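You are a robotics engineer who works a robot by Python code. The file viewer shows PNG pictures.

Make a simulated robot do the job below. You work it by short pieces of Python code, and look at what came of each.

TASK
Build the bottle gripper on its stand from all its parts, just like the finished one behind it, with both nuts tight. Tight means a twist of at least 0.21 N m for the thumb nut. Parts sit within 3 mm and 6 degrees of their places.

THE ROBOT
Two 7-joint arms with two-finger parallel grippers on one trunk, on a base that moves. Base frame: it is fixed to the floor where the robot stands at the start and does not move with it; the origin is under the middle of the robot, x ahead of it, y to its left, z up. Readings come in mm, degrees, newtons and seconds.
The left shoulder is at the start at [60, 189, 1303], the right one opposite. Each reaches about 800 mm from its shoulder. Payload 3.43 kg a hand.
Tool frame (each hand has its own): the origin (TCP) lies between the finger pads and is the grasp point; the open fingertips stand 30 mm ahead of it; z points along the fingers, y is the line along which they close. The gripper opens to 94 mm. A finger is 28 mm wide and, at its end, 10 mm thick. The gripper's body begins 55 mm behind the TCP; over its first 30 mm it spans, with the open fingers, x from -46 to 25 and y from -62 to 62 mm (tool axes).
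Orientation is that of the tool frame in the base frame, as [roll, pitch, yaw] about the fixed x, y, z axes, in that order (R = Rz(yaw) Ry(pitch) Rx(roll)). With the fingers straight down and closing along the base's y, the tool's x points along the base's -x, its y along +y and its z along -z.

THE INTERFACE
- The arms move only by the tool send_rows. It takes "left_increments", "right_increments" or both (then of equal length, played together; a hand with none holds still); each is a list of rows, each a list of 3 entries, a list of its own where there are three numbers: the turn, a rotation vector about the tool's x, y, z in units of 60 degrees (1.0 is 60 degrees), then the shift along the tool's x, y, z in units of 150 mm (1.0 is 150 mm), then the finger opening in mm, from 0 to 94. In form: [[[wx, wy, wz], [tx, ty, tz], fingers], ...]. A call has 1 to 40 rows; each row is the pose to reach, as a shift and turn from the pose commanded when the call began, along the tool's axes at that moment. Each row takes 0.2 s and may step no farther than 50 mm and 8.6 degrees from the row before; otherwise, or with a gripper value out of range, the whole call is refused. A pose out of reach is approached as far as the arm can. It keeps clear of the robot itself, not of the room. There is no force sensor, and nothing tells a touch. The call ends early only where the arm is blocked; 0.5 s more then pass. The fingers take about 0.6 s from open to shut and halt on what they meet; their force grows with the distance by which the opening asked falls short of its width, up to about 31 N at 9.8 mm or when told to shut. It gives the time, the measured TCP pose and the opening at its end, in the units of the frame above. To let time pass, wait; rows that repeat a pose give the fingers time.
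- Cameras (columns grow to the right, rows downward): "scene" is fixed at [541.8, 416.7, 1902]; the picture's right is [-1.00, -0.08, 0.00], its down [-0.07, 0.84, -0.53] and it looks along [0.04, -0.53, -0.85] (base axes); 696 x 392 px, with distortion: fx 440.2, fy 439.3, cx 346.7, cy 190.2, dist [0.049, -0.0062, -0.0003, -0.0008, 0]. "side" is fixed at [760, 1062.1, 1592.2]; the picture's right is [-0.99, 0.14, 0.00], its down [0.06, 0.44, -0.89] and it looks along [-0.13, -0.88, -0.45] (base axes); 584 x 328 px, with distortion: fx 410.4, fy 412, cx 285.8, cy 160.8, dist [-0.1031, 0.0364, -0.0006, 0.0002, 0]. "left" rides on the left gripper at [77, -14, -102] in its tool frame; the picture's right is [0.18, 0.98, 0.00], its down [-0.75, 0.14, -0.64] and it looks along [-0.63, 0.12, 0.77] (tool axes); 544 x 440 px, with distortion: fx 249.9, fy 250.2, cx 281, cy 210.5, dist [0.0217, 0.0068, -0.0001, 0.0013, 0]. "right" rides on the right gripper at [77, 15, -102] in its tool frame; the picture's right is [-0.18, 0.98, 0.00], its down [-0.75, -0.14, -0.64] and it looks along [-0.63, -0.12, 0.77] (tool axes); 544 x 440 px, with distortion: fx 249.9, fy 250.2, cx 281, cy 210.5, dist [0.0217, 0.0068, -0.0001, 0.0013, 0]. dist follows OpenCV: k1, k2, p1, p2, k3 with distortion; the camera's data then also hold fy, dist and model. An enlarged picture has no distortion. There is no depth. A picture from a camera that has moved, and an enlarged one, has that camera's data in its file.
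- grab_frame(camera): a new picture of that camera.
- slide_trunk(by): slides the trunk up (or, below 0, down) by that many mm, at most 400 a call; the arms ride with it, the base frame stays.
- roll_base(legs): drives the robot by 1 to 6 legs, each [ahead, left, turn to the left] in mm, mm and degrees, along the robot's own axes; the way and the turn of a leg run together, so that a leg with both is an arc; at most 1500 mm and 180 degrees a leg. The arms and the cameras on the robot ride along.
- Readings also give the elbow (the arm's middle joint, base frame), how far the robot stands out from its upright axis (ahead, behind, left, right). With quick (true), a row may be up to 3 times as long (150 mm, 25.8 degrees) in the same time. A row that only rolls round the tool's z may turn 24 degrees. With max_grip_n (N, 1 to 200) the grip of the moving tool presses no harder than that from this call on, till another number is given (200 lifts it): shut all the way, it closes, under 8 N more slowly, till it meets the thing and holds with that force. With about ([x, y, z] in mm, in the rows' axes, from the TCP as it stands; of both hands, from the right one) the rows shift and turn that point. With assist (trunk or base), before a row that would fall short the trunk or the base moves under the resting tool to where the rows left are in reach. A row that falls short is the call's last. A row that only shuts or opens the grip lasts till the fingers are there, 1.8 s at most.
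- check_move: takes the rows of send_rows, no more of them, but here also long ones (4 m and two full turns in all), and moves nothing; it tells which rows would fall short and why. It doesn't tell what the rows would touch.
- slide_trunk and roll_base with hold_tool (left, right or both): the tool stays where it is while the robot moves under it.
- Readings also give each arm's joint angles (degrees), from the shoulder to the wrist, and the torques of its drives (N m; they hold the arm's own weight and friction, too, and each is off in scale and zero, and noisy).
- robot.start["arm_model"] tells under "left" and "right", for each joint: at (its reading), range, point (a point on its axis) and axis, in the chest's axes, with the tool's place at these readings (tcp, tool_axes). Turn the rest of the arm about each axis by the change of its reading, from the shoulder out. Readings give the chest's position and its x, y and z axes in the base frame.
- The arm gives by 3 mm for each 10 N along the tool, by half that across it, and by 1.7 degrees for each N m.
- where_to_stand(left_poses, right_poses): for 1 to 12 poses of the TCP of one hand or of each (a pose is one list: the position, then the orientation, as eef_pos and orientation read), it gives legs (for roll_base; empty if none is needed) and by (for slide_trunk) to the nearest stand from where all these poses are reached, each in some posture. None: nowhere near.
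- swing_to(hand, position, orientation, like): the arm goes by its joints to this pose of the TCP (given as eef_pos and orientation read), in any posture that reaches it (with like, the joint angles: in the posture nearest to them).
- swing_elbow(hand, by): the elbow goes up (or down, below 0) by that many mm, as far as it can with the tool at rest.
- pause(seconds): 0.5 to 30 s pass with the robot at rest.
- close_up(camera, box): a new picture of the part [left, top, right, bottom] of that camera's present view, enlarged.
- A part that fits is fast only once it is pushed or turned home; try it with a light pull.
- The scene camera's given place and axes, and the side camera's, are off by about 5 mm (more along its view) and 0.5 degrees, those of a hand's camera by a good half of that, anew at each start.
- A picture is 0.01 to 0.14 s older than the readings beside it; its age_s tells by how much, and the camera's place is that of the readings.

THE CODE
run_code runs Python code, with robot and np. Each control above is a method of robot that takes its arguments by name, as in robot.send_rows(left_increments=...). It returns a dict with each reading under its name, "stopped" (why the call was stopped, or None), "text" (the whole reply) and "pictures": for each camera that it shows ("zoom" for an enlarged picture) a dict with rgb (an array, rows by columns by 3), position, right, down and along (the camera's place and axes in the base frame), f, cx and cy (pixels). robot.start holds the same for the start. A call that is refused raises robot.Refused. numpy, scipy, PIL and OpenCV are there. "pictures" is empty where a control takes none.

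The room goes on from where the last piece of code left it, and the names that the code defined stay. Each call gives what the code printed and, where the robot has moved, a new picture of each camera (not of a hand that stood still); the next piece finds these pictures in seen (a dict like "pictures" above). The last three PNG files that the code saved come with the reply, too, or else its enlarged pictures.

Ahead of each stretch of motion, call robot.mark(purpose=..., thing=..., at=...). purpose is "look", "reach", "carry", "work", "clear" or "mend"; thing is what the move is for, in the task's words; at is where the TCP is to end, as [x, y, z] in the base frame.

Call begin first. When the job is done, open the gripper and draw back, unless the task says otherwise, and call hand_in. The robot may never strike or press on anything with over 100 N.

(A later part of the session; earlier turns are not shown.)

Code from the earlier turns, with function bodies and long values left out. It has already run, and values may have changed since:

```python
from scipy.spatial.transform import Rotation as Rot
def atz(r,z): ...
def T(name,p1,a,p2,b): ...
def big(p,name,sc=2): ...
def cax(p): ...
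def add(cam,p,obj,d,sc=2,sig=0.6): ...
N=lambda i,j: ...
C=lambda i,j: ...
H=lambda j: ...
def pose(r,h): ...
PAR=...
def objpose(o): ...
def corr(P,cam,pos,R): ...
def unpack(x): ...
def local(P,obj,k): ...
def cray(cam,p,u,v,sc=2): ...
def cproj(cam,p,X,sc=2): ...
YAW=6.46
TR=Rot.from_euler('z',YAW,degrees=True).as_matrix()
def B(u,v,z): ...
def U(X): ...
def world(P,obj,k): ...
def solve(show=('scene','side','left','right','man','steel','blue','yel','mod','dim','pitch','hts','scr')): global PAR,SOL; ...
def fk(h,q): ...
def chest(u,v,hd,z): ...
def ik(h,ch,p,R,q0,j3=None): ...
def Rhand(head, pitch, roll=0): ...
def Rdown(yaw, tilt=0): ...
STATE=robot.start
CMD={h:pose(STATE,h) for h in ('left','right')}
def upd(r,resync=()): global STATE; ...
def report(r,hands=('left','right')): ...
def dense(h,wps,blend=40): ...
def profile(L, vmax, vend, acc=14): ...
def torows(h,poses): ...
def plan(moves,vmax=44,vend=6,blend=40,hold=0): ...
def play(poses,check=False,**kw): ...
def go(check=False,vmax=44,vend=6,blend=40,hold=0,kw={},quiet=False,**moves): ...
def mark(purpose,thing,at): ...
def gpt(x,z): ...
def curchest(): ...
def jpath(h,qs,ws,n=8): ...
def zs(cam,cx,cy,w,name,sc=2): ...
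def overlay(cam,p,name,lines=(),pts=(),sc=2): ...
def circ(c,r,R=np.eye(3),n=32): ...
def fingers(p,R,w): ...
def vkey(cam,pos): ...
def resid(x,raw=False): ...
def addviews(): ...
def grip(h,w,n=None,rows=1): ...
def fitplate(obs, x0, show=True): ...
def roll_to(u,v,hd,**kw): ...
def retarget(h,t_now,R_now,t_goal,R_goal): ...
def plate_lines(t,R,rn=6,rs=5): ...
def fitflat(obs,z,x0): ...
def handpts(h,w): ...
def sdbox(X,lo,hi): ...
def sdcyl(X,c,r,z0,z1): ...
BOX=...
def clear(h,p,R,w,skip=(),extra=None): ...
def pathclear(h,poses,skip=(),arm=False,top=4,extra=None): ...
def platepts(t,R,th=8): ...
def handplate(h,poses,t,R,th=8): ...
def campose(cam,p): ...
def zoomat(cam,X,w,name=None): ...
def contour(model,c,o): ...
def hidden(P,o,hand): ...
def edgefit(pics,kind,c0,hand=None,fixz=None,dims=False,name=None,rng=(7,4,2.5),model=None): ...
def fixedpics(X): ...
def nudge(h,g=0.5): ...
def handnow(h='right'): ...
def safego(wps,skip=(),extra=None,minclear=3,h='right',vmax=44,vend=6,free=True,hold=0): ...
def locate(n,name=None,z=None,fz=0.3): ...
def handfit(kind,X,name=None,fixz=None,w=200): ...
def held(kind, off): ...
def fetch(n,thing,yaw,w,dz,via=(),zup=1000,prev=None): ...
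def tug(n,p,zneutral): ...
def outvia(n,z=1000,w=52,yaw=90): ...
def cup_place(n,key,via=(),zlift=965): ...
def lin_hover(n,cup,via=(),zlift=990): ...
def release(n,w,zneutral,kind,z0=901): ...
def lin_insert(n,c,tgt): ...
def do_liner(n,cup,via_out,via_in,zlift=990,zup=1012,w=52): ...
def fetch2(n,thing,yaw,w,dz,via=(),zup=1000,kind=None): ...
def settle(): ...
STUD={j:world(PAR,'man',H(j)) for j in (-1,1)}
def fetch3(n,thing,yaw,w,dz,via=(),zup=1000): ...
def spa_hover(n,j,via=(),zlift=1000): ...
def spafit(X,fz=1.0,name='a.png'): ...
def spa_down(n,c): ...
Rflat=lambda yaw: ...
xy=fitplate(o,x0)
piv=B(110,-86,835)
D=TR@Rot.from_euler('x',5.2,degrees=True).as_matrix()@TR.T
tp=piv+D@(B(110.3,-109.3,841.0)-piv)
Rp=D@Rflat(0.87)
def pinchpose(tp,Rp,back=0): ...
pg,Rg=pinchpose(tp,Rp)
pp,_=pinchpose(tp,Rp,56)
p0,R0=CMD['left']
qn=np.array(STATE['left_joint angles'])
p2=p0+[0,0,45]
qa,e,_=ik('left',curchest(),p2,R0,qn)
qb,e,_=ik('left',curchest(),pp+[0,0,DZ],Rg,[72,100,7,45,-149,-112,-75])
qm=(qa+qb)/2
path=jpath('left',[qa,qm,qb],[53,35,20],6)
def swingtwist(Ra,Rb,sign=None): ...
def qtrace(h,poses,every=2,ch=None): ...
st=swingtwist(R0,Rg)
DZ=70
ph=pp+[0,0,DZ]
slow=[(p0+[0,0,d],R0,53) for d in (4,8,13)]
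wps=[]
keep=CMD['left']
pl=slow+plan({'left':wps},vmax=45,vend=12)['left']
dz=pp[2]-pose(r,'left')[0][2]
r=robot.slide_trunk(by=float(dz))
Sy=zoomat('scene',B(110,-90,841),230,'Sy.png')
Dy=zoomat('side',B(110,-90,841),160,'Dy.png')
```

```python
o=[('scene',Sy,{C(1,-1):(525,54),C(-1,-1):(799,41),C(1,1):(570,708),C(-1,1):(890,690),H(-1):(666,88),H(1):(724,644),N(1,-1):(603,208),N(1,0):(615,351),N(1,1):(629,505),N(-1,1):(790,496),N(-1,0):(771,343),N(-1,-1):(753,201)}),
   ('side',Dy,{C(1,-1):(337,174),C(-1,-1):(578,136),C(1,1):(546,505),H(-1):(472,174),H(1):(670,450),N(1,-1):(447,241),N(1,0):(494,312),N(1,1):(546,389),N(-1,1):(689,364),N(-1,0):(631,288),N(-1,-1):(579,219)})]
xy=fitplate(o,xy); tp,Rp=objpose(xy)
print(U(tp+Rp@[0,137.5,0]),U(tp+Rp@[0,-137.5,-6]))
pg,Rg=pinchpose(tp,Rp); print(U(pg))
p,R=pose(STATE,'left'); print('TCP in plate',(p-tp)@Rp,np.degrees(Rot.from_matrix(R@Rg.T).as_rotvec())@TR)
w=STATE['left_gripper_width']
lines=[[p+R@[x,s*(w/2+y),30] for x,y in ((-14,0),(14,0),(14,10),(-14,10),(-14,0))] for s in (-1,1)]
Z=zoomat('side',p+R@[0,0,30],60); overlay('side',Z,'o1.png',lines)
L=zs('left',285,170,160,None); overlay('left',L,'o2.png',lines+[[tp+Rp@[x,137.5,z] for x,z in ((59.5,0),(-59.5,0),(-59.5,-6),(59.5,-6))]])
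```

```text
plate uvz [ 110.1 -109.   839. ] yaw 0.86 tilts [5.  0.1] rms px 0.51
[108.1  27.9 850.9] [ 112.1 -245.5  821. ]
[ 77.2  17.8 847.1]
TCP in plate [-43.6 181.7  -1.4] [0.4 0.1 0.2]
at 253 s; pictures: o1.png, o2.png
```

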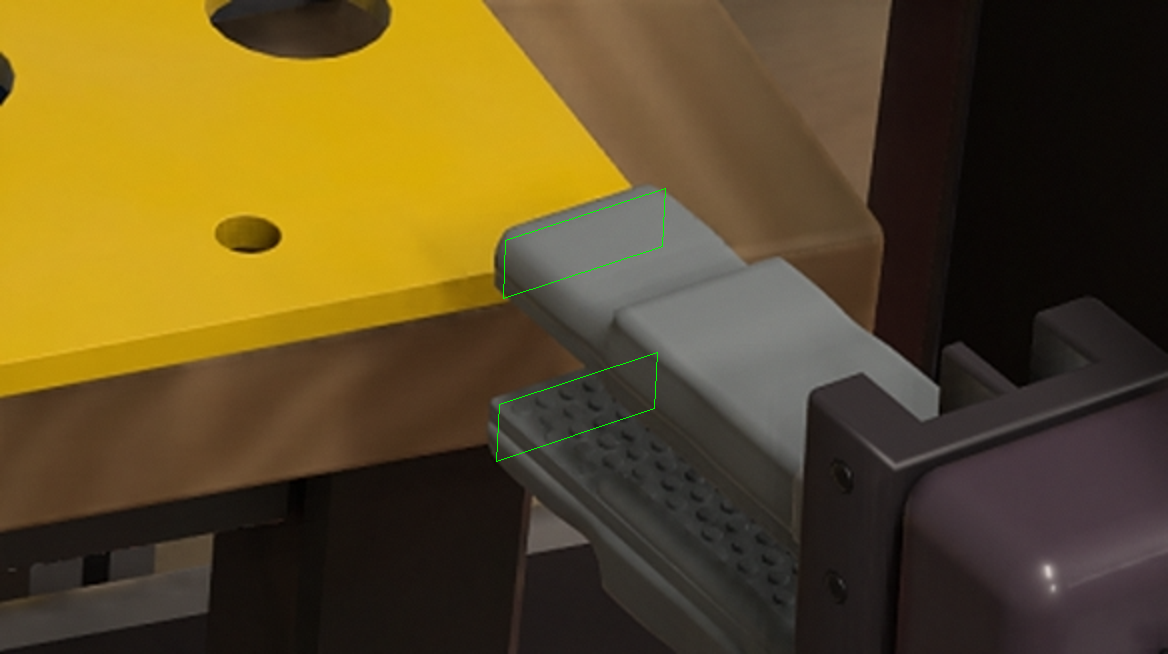

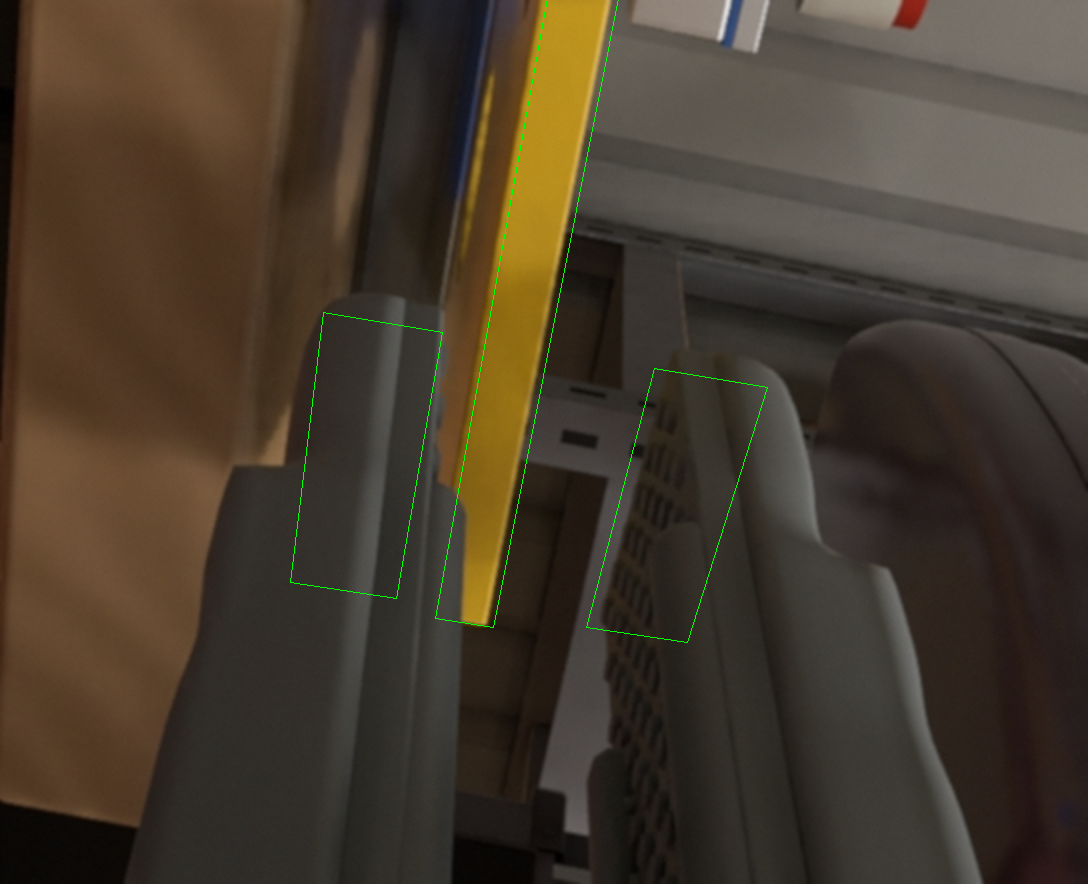

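```python
mark('reach','yellow plate',pg)
r=go(left=[(pg-34*Rg[:,2],Rg,18,8),(pg,Rg,18)],vmax=20,vend=6)
p,R=pose(STATE,'left'); print('TCP in plate',(p-tp)@Rp)
assert np.abs((p-tp)@Rp-[-31,127.5,-3]).max()<3
grip('left',0,n=200)
assert STATE['left_gripper_width']>2
p1,R1=retarget('left',tp,Rp,tp+[0,0,14],Rp)
p2,R2=retarget('left',tp,Rp,B(114,-125,935),Rflat(0)@Rot.from_euler('x',-0.5,degrees=True).as_matrix())
pe,_=retarget('left',tp,Rp,B(126.2,-518.5,966.3),Rflat(0))
mark('carry','yellow plate',pe)
INH=((tp-p)@R,R.T@Rp)
r=go(left=[(p1,R1,0,6),(p2,R2,0)],vmax=30,vend=8)
settle()
Sy=zoomat('scene',B(114,-125,935),250,'Sy.png'); Dy=zoomat('side',B(114,-125,935),160,'Dy.png')
```

```text
t 254.7 stopped None base [-174.1 -373.4] -0.4 chest z 1170.7
left uvz [ 78.9  16.9 847.8] err [ 1.7 -0.8  0.7] [-0.2  0.2  0.2] w 18.3 q [69.7, 85.6, 19.4, 55.4, -147.7, -101.9, -80.3] tq [-0.01, -14.47, -6.65, -1.73, 0.12, -1.2, -0.05]
TCP in plate [-29.3 126.7  -2.2]
width 10.4 t 255.4 [-0.16, -15.43, -6.38, -1.35, 0.23, -1.6, -0.05]
t 256.9 stopped None base [-174.1 -373.4] -0.4 chest z 1171.8
left uvz [ 85.8   2.8 930.8] err [ 2.8  0.3 -0.1] [ 0.3  0.3 -0.2] w 11.0 q [67.8, 70.3, 23.7, 68.9, -146.4, -104.6, -80.5] tq [0.2, -14.82, -6.3, -0.5, 0.43, -2.54, -0.13]
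at 257 s; pictures: scene, left, side, Sy.png, Dy.png
```

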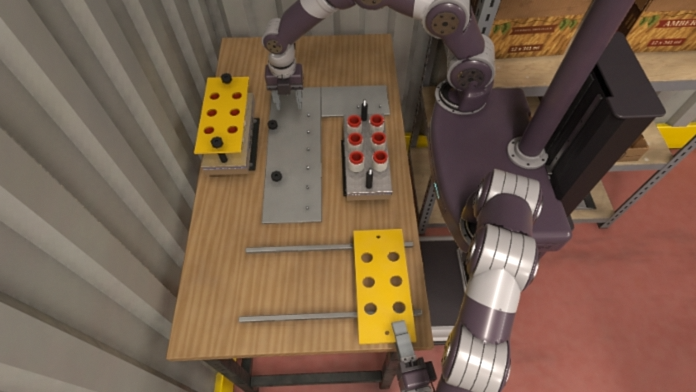

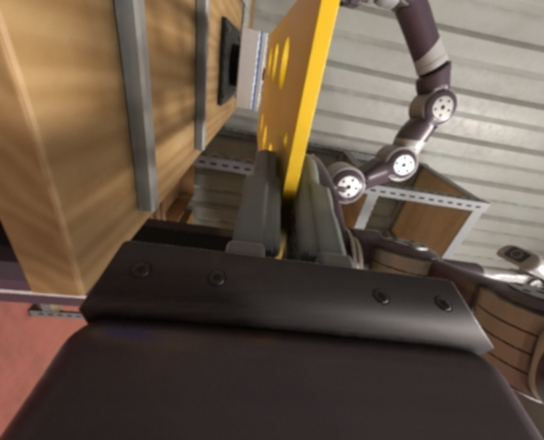

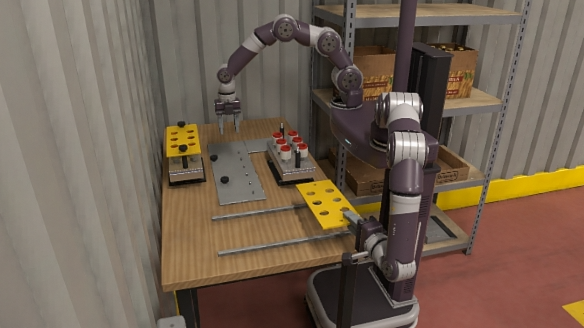

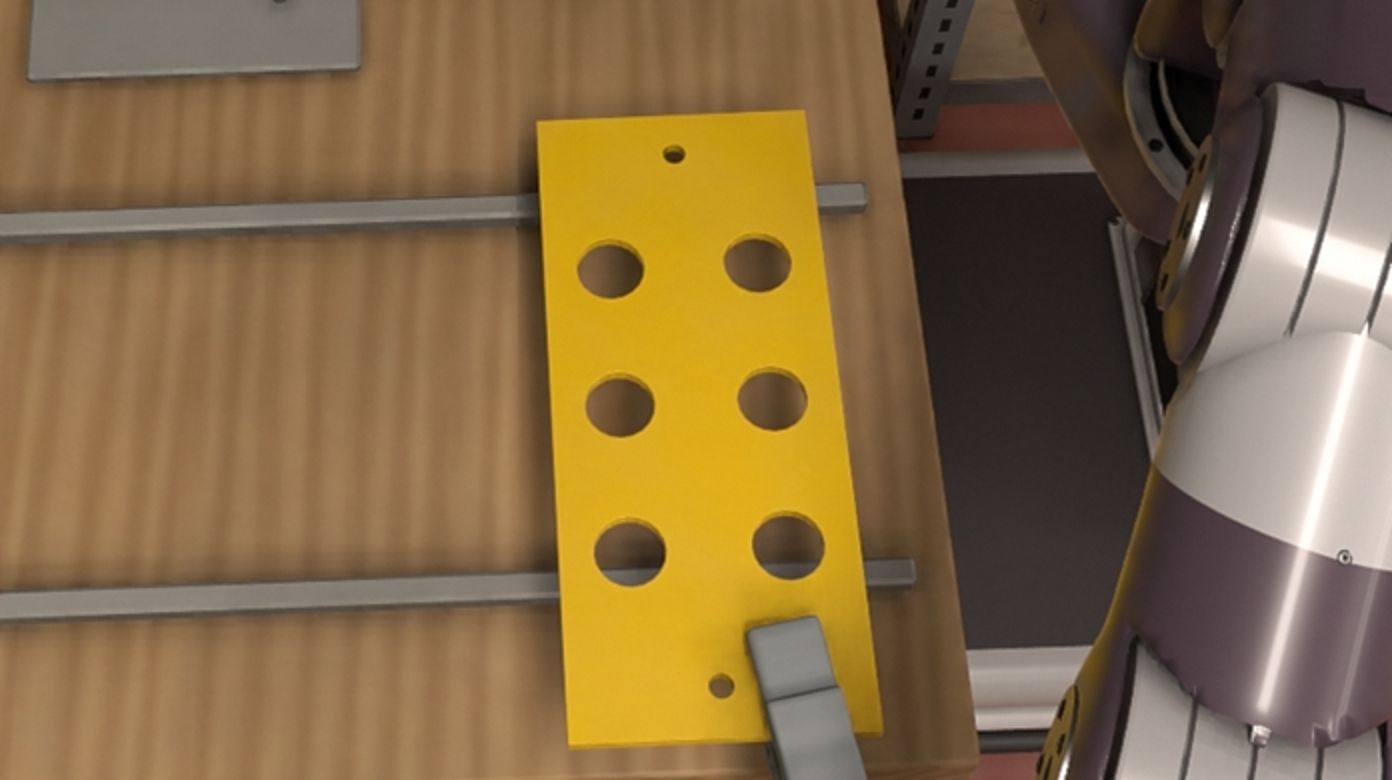

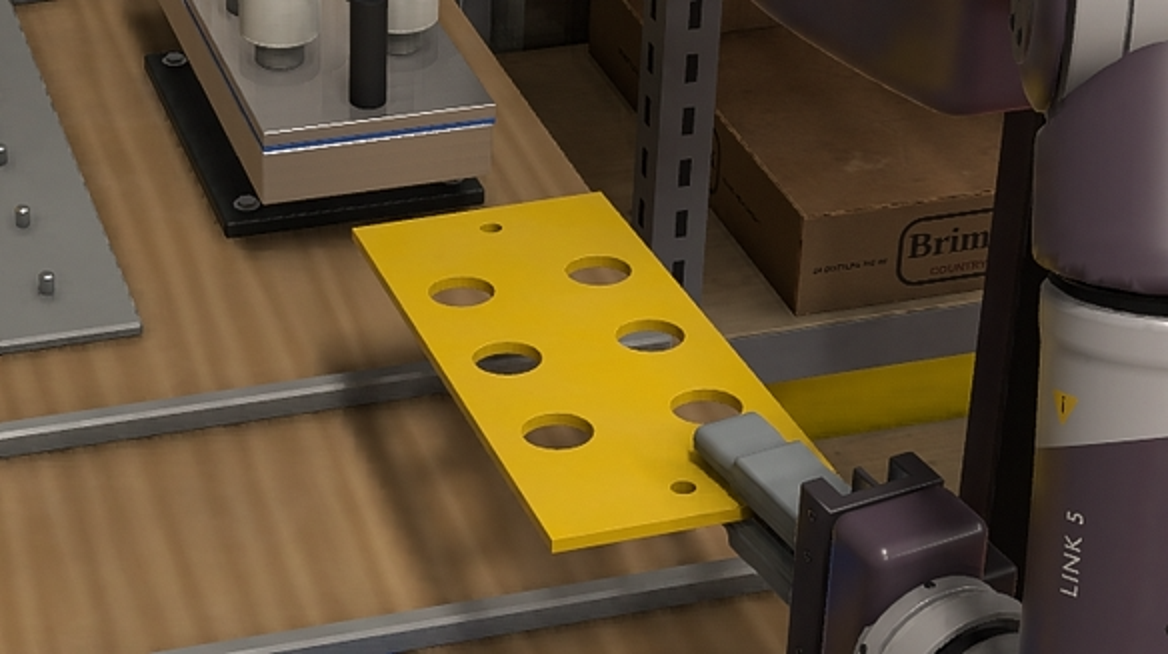

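```python
o=[('scene',Sy,{C(1,-1):(537,122),C(-1,-1):(805,110),C(1,1):(568,744),C(-1,1):(883,733),H(-1):(674,154),H(1):(721,686),N(1,-1):(610,268),N(1,0):(620,404),N(1,1):(630,551),N(-1,1):(788,545),N(-1,0):(773,398),N(-1,-1):(758,262)}),
   ('side',Dy,{C(1,-1):(352,228),C(-1,-1):(599,191),C(1,1):(553,541),H(-1):(491,228),H(1):(683,487),N(1,-1):(462,291),N(1,0):(507,358),N(1,1):(558,431),N(-1,1):(707,406),N(-1,0):(650,335),N(-1,-1):(598,270)})]
x0=xy.copy(); x0[:3]=B(114,-125,930)
xy=fitplate(o,x0); t,Rr=objpose(xy)
p,R=pose(STATE,'left'); print('TCP in plate',(p-t)@Rr, 'tool y in plate',R[:,1]@Rr*100)
L=zs('left',285,190,130,'o2.png')
Z=zoomat('side',p,50,'o1.png')
```

```text
plate uvz [ 114.1 -124.9  924.2] yaw -0.02 tilts [4.3 1. ] rms px 0.61
TCP in plate [-28.5 127.8  -3.5] tool y in plate [-1.3  7.9 99.7]
at 257 s; pictures: o2.png, o1.png
```

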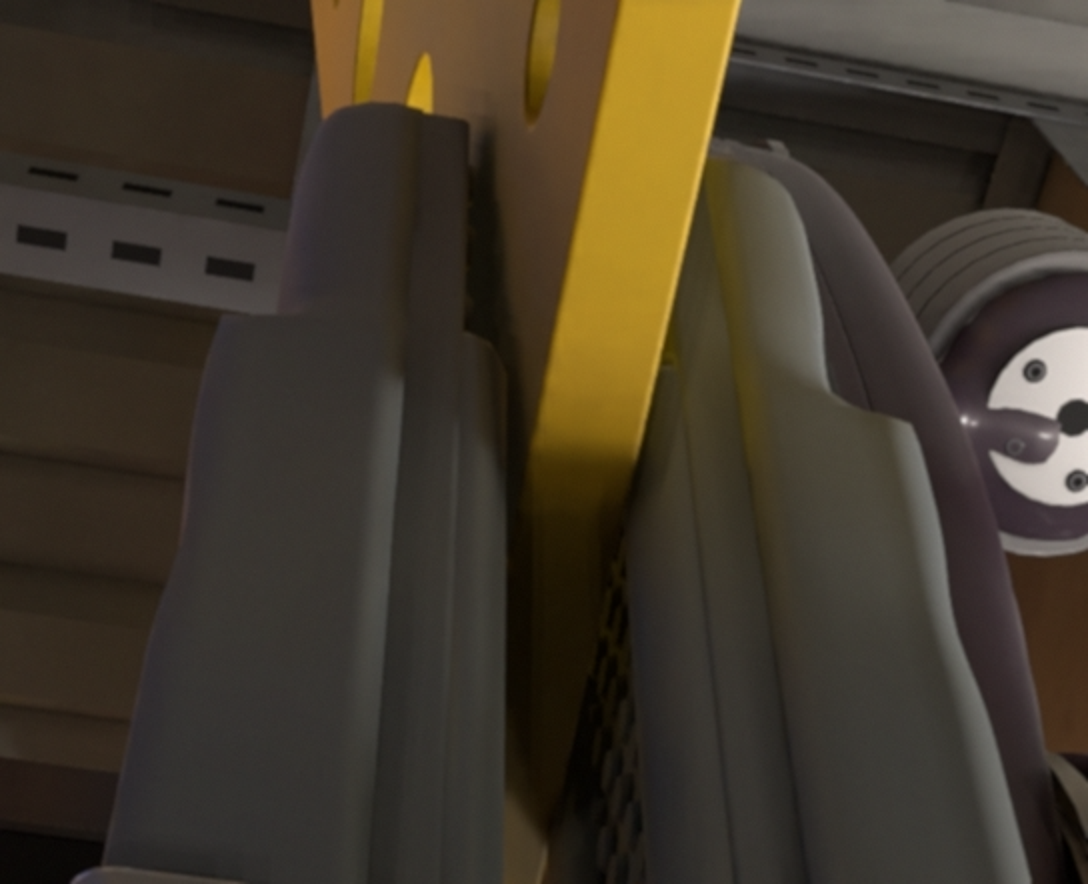

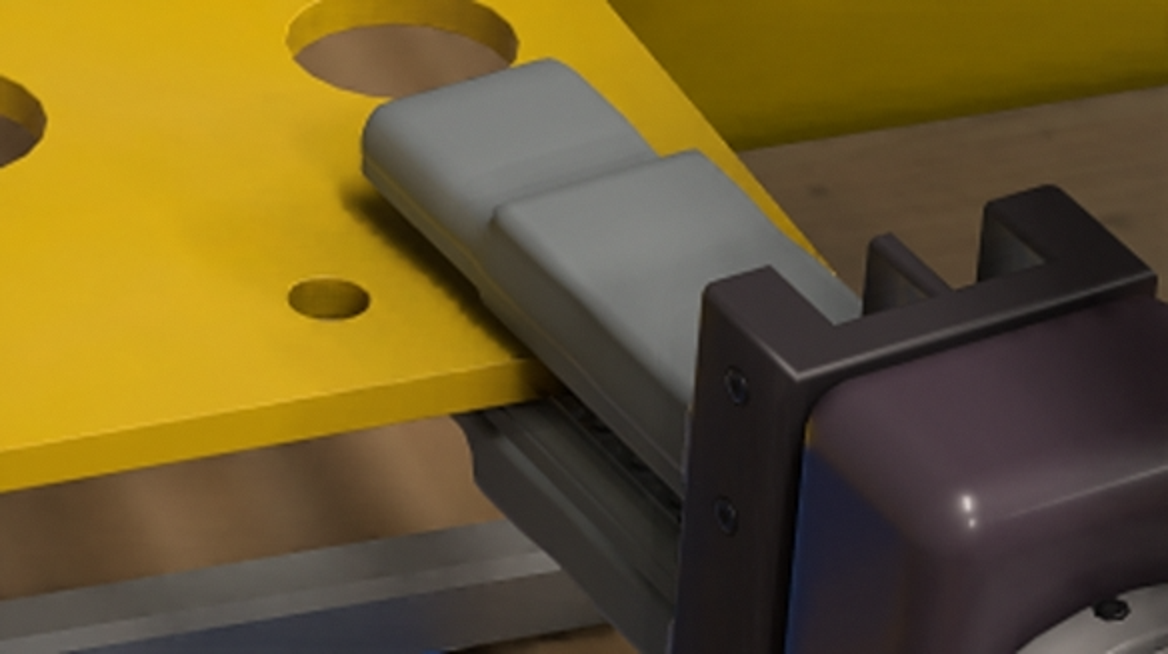

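```python
nudge('left',0.7)
INH=((t-p)@R,R.T@Rr)
def handfor(tg,Rgl):
    Rh=Rgl@INH[1].T; return tg-Rh@INH[0],Rh
tS=(STUD[1]+STUD[-1])/2
print(STUD, U(tS))
dv=STUD[1]-STUD[-1]; yawS=np.degrees(np.arctan2(-dv[0],dv[1]))-YAW; print(yawS)
RS=Rflat(yawS)
wps=[(*handfor(B(120,-185,1016),RS),0,40),(*handfor(B(126,-500,1016),RS),0,14),(*handfor(np.r_[tS[:2],997],RS),0)]
pl=plan({'left':wps},vmax=36,vend=5)['left']
qtrace('left',pl,3)
ex=lambda p,R: platepts(p+R@INH[0],R@INH[1],6)
BOX.pop('yel',None)
pathclear('left',pl,extra=ex,arm=True)
play({'left':pl},check=True)
```

```text
{-1: array([ 560.5, -461.9,  982. ]), 1: array([ 534.1, -227.6,  982. ])} [ 126.2 -518.5  982. ]
-0.032963326879301036
0 [ 86.  -5. 941.] [  67.   68.   24.   72. -146. -104.  -81.] 0.0
3 [  91.  -66. 1007.] [  63.   56.   24.   94. -142. -100.  -86.] 0.0
6 [  94. -164. 1013.] [  53.   53.   24.  113. -133.  -88.  -97.] 0.0
9 [  96. -265. 1013.] [  35.   56.   25.  126. -114.  -84. -113.] 0.0
12 [  97. -361. 1012.] [   8.   58.   25.  131.  -90.  -95. -124.] 0.0
15 [  98. -391.  994.] [  -2.   63.   25.  128.  -82. -101. -125.] 0.0
left clearances [('stud-1', 9.0), ('stud1', 9.0), ('spaA', 19.1), ('linA', 29.8)]
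16 rows: every row is in reach
at 257 s; pictures: scene, side
```

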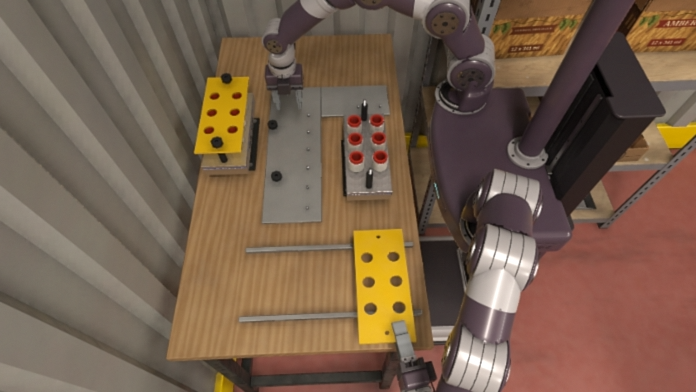

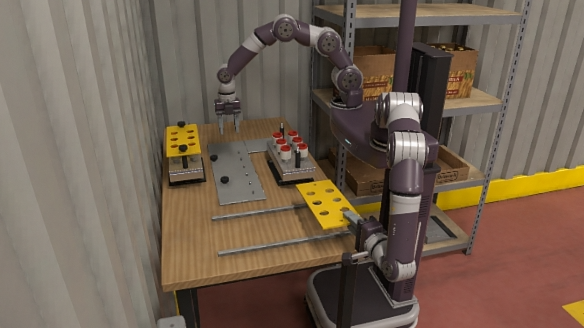

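```python
pe,Re=handfor(np.r_[tS[:2],966.3],RS)
full=plan({'left':wps+[(pe,Re,0,0),(pe-60*Re[:,2],Re,20)]},vmax=40,vend=10)
r=play(full,check=True); assert 'every row' in r['text']
mark('carry','yellow plate',pe)
r=play({'left':plan({'left':wps},vmax=32,vend=5)['left']}); report(r,['left'])
settle()
X=np.r_[tS[:2],997]
Sy=zoomat('scene',X,170,'Sy.png'); Dy=zoomat('side',X,120,'Dy.png')
```

```text
17 rows: every row is in reach
t 261.5 stopped None base [-174.1 -373.4] -0.4 chest z 1171.6
left uvz [  98.6 -391.2  995.3] err [ 0.8 -0.5  1.8] [-0.1 -0.   0.1] w 11.0 q [-1.9, 42.6, 53.3, 110.4, -81.1, -99.7, -116.3] tq [0.05, -10.28, -4.09, 1.45, -1.27, -2.23, -0.1]
at 261 s; pictures: scene, left, side, Sy.png, Dy.png
```

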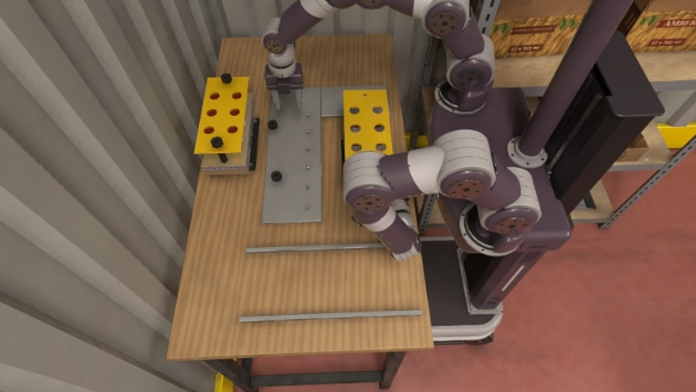

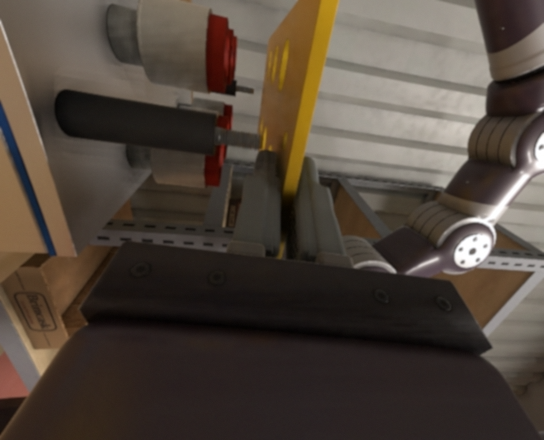

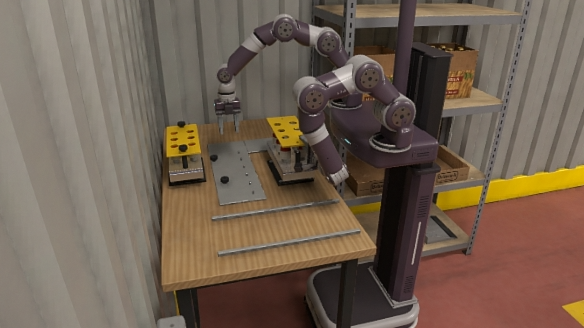

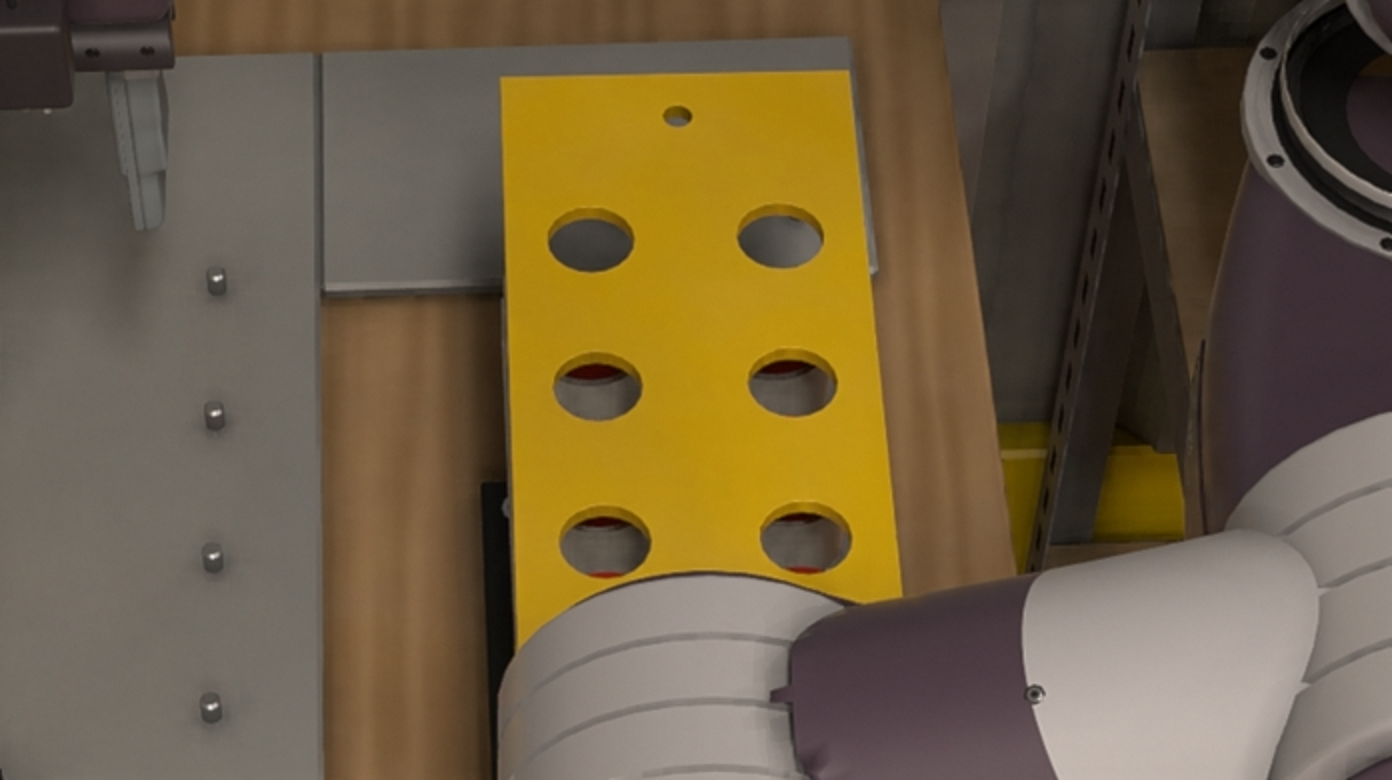

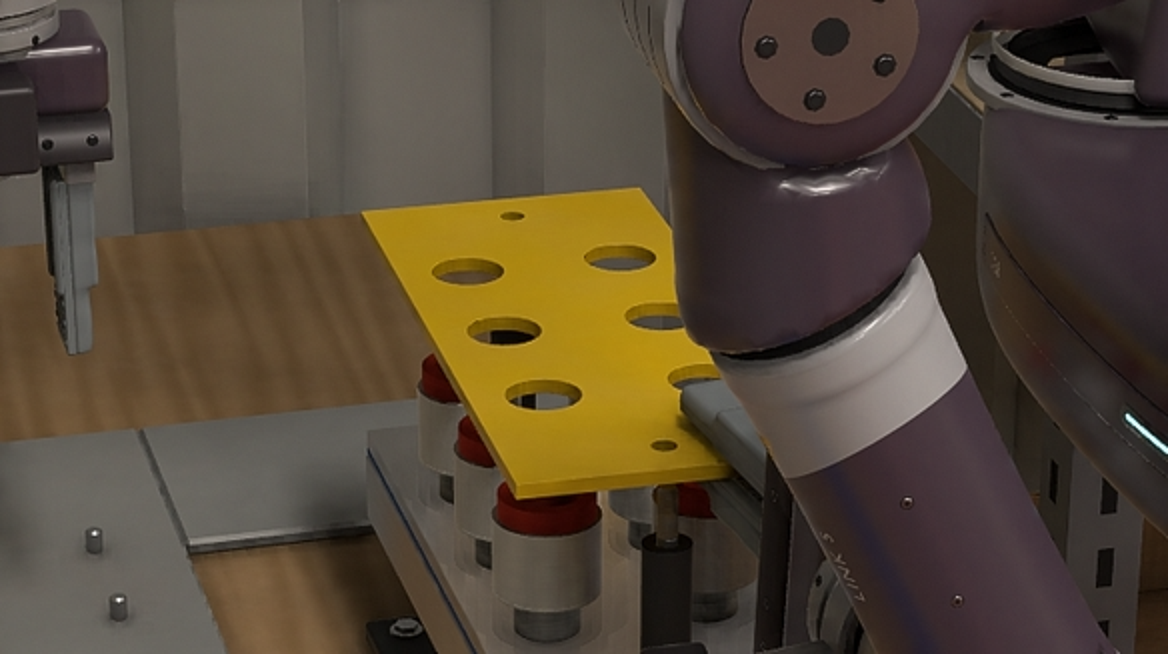

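```python
o=[('scene',Sy,{C(1,-1):(500,77),C(-1,-1):(849.5,70),H(-1):(677.5,116),N(1,-1):(591,239),N(1,0):(598,386),N(1,1):(605,541.5),N(-1,1):(806,537),N(-1,0):(793,382),N(-1,-1):(781,235.5)}),
   ('side',Dy,{C(1,-1):(361,211.5),C(-1,-1):(639,187.5),C(1,1):(517,485),H(-1):(512,216),H(1):(664,445.5),N(1,-1):(468,271),N(1,0):(504.5,330.5),N(1,1):(543.5,394),N(-1,-1):(620,257.5)})]
x0=xy.copy(); x0[:3]=X; x0[4:]=0
xy=fitplate(o,x0); t,Rr=objpose(xy)
np.set_printoptions(precision=2)
for j in (1,-1): print(j,(t+Rr@local(PAR,'p',H(j))-STUD[j])@TR)
p,R=pose(STATE,'left'); print('TCP in plate',(p-t)@Rr)
circ=lambda c,Rc,r: [c+Rc@[r*np.cos(a),r*np.sin(a),0] for a in np.linspace(0,2*np.pi,25)]
L=zs('left',260,135,110,'o1.png')
overlay('left',L,'o2.png',[circ(t+Rr@[0,118,-6],Rr,5),circ(STUD[1],np.eye(3),4),circ(STUD[-1],np.eye(3),4),circ(t+Rr@[0,-118,-6],Rr,5),circ(STUD[1]-[0,0,21.7],np.eye(3),9.5)])
Z=zoomat('side',STUD[1],30,None); overlay('side',Z,'o3.png',[circ(t+Rr@[0,118,0],Rr,5),circ(STUD[1],np.eye(3),4),circ(STUD[1]-[0,0,21.7],np.eye(3),9.5)])
```

```text
plate uvz [ 126.6 -518.5  999.3] yaw -0.56 tilts [-0.2 -0.3] rms px 0.44
1 [ 1.5  -0.03 16.81]
-1 [-0.7  -0.02 17.8 ]
TCP in plate [-29.3  127.09  -3.31]
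at 261 s; pictures: o1.png, o2.png, o3.png
```

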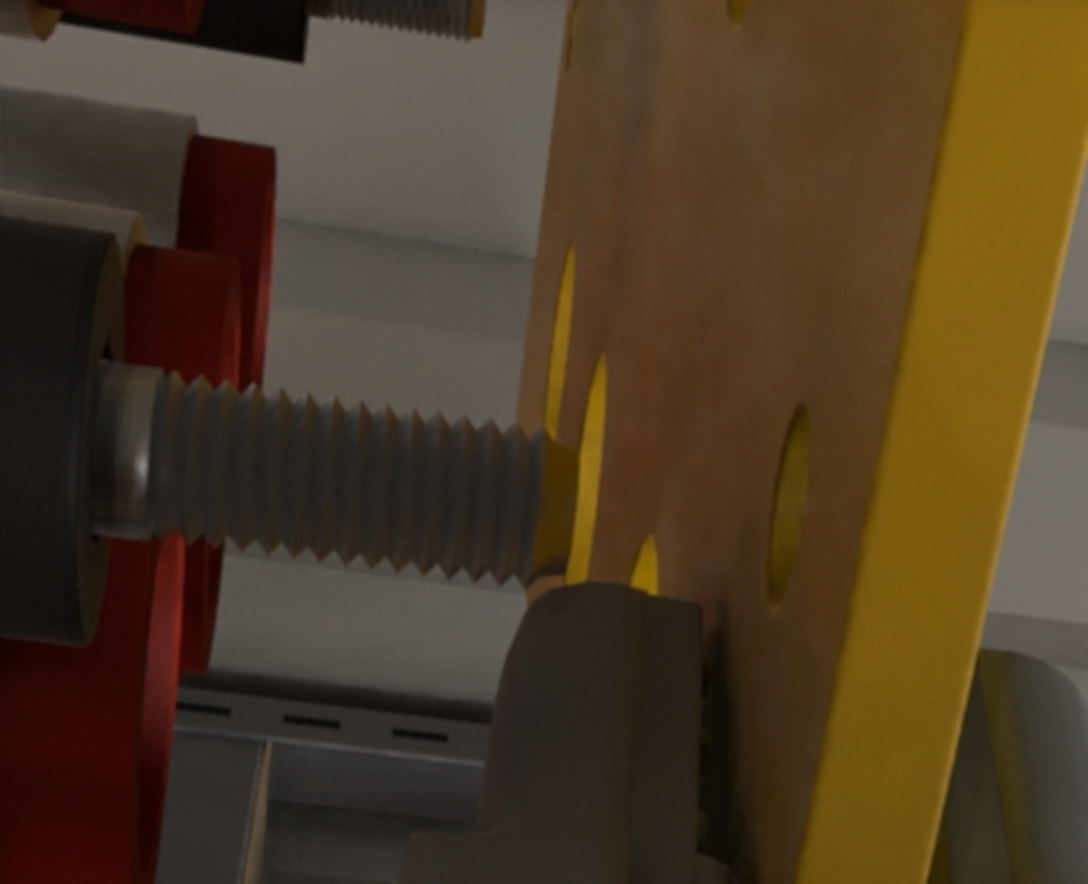

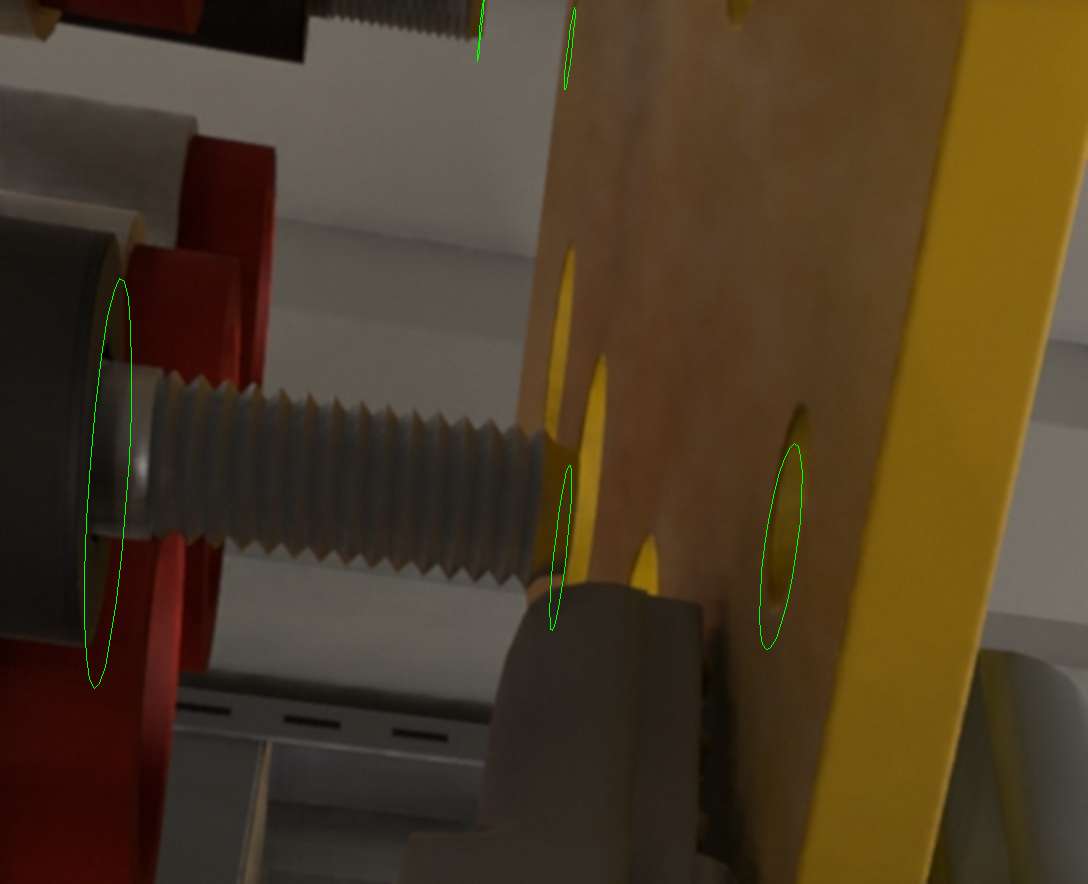

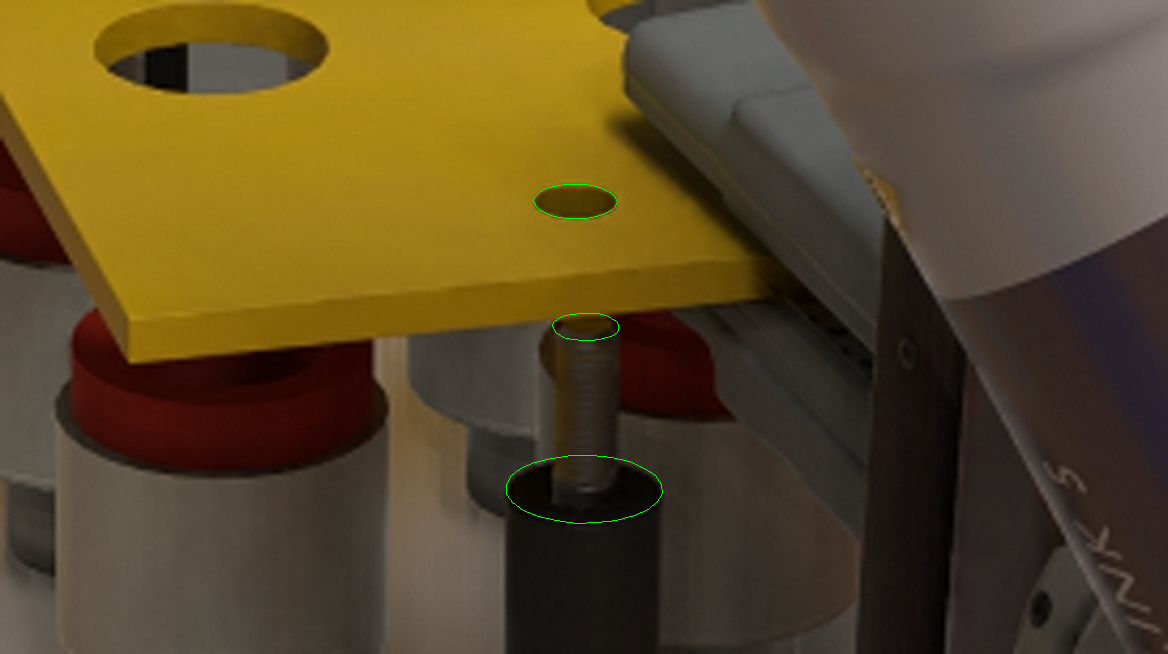

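```python
pn,Rn=retarget('left',t,Rr,np.r_[tS[:2],990.6],RS)
r=go(left=[(pn,Rn,0)],vmax=4,vend=3)
settle()
Sy=zoomat('scene',X,116,'Sy.png'); Dy=zoomat('side',X,97,'Dy.png')
L=zs('left',260,125,110,'o1.png')
```

```text
t 262.5 stopped None base [-174.11 -373.38] -0.4 chest z 1171.6
left uvz [  96.93 -391.79  988.4 ] err [ 0.75 -0.86  2.86] [-0.33  0.06  0.25] w 11.0 q [-2.2, 44.3, 54.1, 109.1, -80.5, -100.1, -116.9] tq [-0.15, -10.76, -4.46, 1.26, -1.37, -2.25, -0.03]
at 263 s; pictures: scene, left, side, Sy.png, Dy.png, o1.png
```

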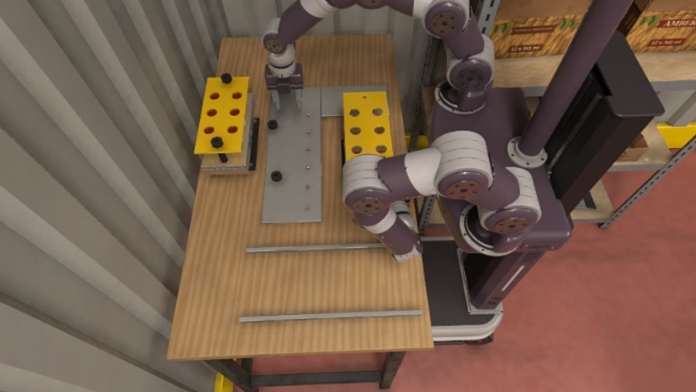

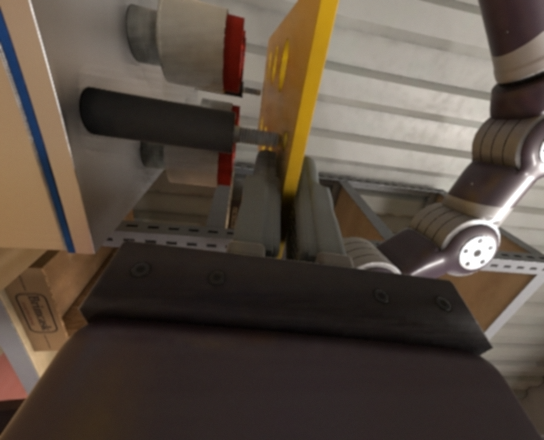

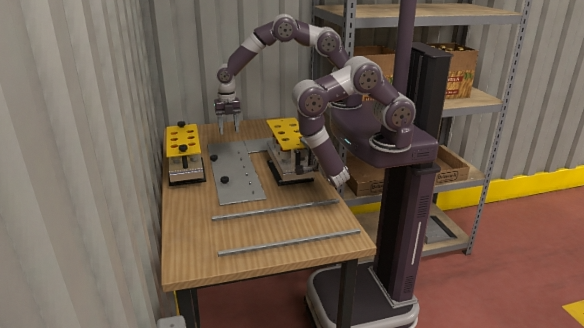

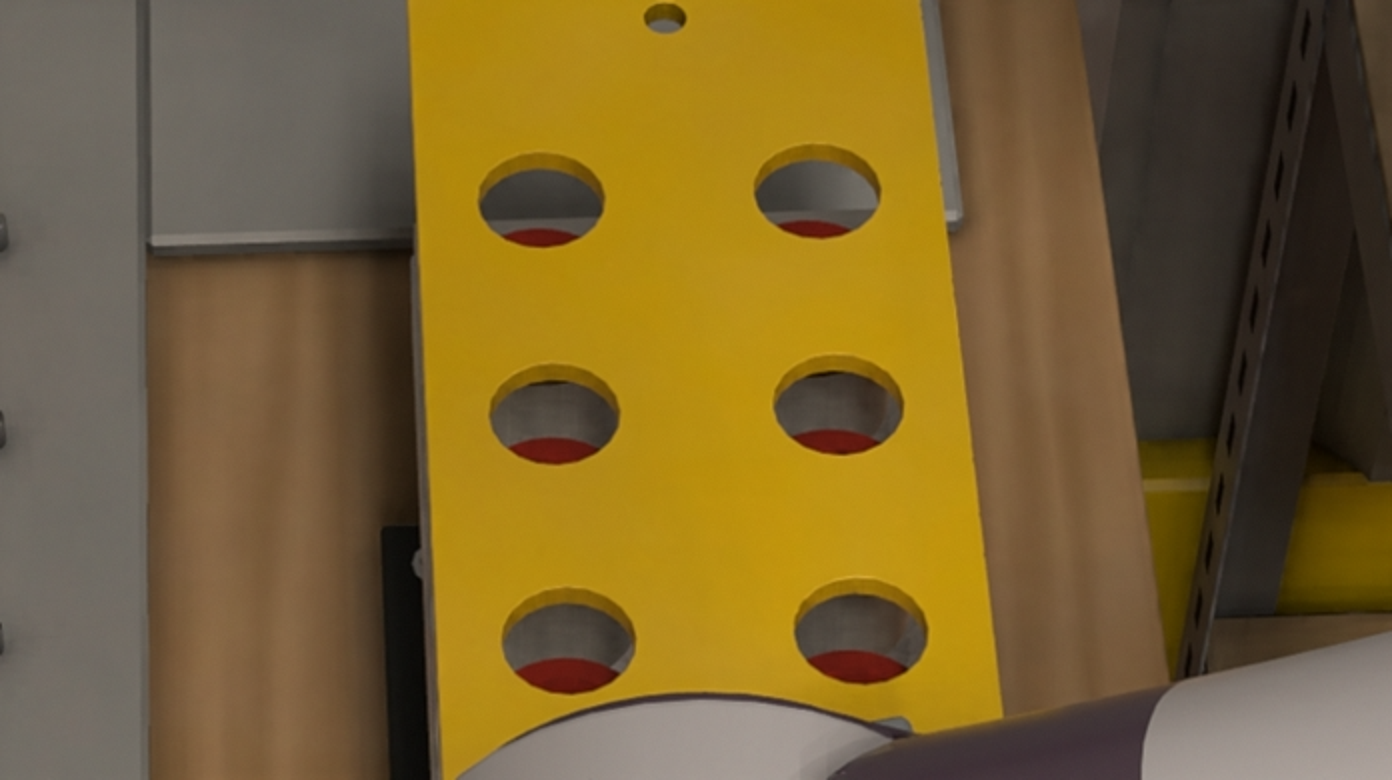

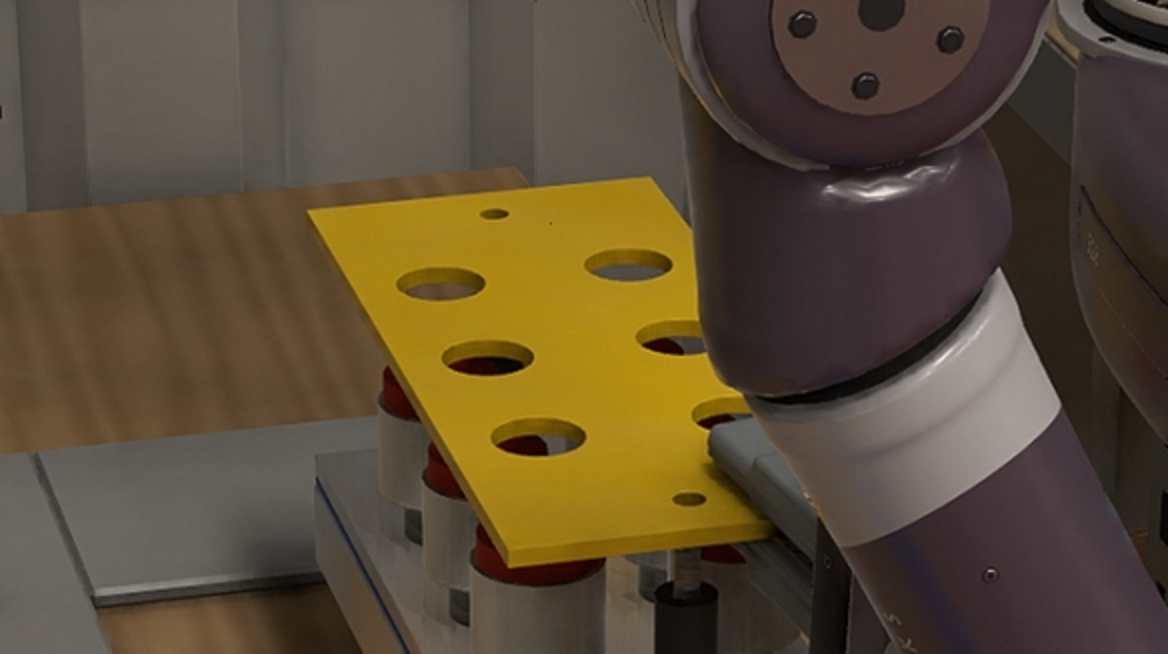

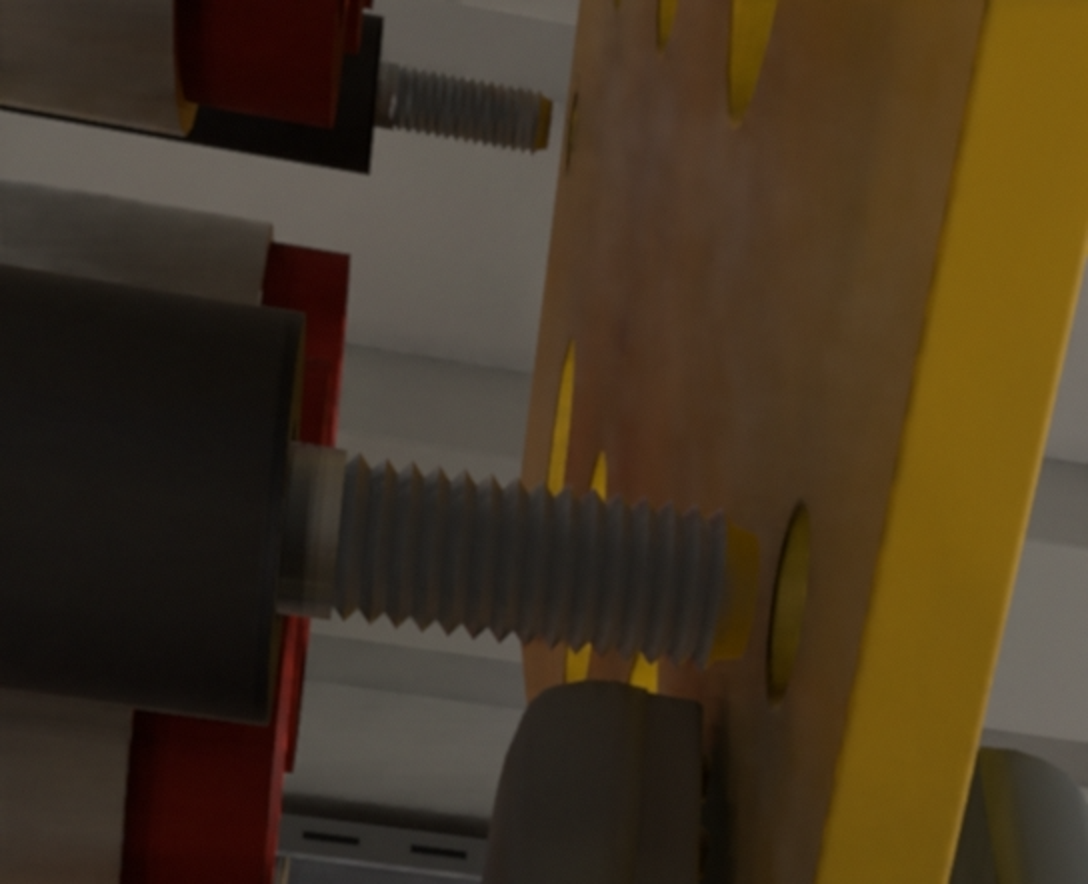

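```python
o=[('scene',Sy,{H(-1):(665,18),N(1,-1):(542,200),N(1,0):(555,414),N(1,1):(569,640.5),N(-1,1):(861.5,630.5),N(-1,0):(839,404.5),N(-1,-1):(818,191)}),
   ('side',Dy,{C(1,-1):(306.5,210.5),C(-1,-1):(651,177),C(1,1):(508,550),H(-1):(494.5,214),H(1):(689,499),N(1,-1):(441,283.5),N(1,0):(488,357.5),N(1,1):(538.5,437),N(-1,-1):(628.5,264.5)})]
xy=fitplate(o,xy); t,Rr=objpose(xy)
E={j:(t+Rr@local(PAR,'p',H(j))-STUD[j])@TR for j in (1,-1)}; print(E)
```

```text
plate uvz [ 126.   -517.97  990.91] yaw -0.01 tilts [-0.09  0.12] rms px 0.42
{1: array([-0.29,  0.53,  8.72]), -1: array([-0.19,  0.54,  9.11])}
at 263 s; pictures: none, as the robot has not moved
```

```python
p,R=CMD['left']; e0=pose(STATE,'left')[0][2]-p[2]
p1=p+TR@[0.2,-0.3,-7]
r=go(left=[(p1,R,0)],vmax=3.5,vend=3.5)
e1=pose(STATE,'left')[0][2]-p1[2]; print(e0,e1)
if e1-e0<1.3 and r['left_gripper_width']<12:
    r=go(left=[(p1+[0,0,-17.6],R,0)],vmax=6,vend=3)
settle()
Sy=zoomat('scene',X-[0,0,30],150,'Sy.png'); Dy=zoomat('side',X-[0,0,30],97,'Dy.png')
L=zs('left',270,125,150,'o1.png')
```

```text
t 263.4 stopped None base [-174.11 -373.38] -0.4 chest z 1171.6
left uvz [  96.82 -391.88  980.7 ] err [ 0.44 -0.64  2.16] [-0.33  0.06  0.15] w 11.0 q [-1.9, 45.8, 54.3, 107.5, -80.8, -100.1, -117.2] tq [-0.18, -11.39, -4.18, 1.77, -1.22, -2.24, -0.08]
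2.8601030794684448 2.160103079468513
t 264.5 stopped None base [-174.11 -373.38] -0.4 chest z 1171.5
left uvz [  96.4  -392.04  962.  ] err [ 0.02 -0.8   1.06] [-0.31 -0.04  0.15] w 11.0 q [-2.1, 50.3, 53.7, 104.6, -80.8, -100.3, -118.3] tq [0.0, -11.72, -3.91, 1.79, -1.42, -2.2, -0.03]
at 265 s; pictures: scene, left, side, Sy.png, Dy.png, o1.png
```

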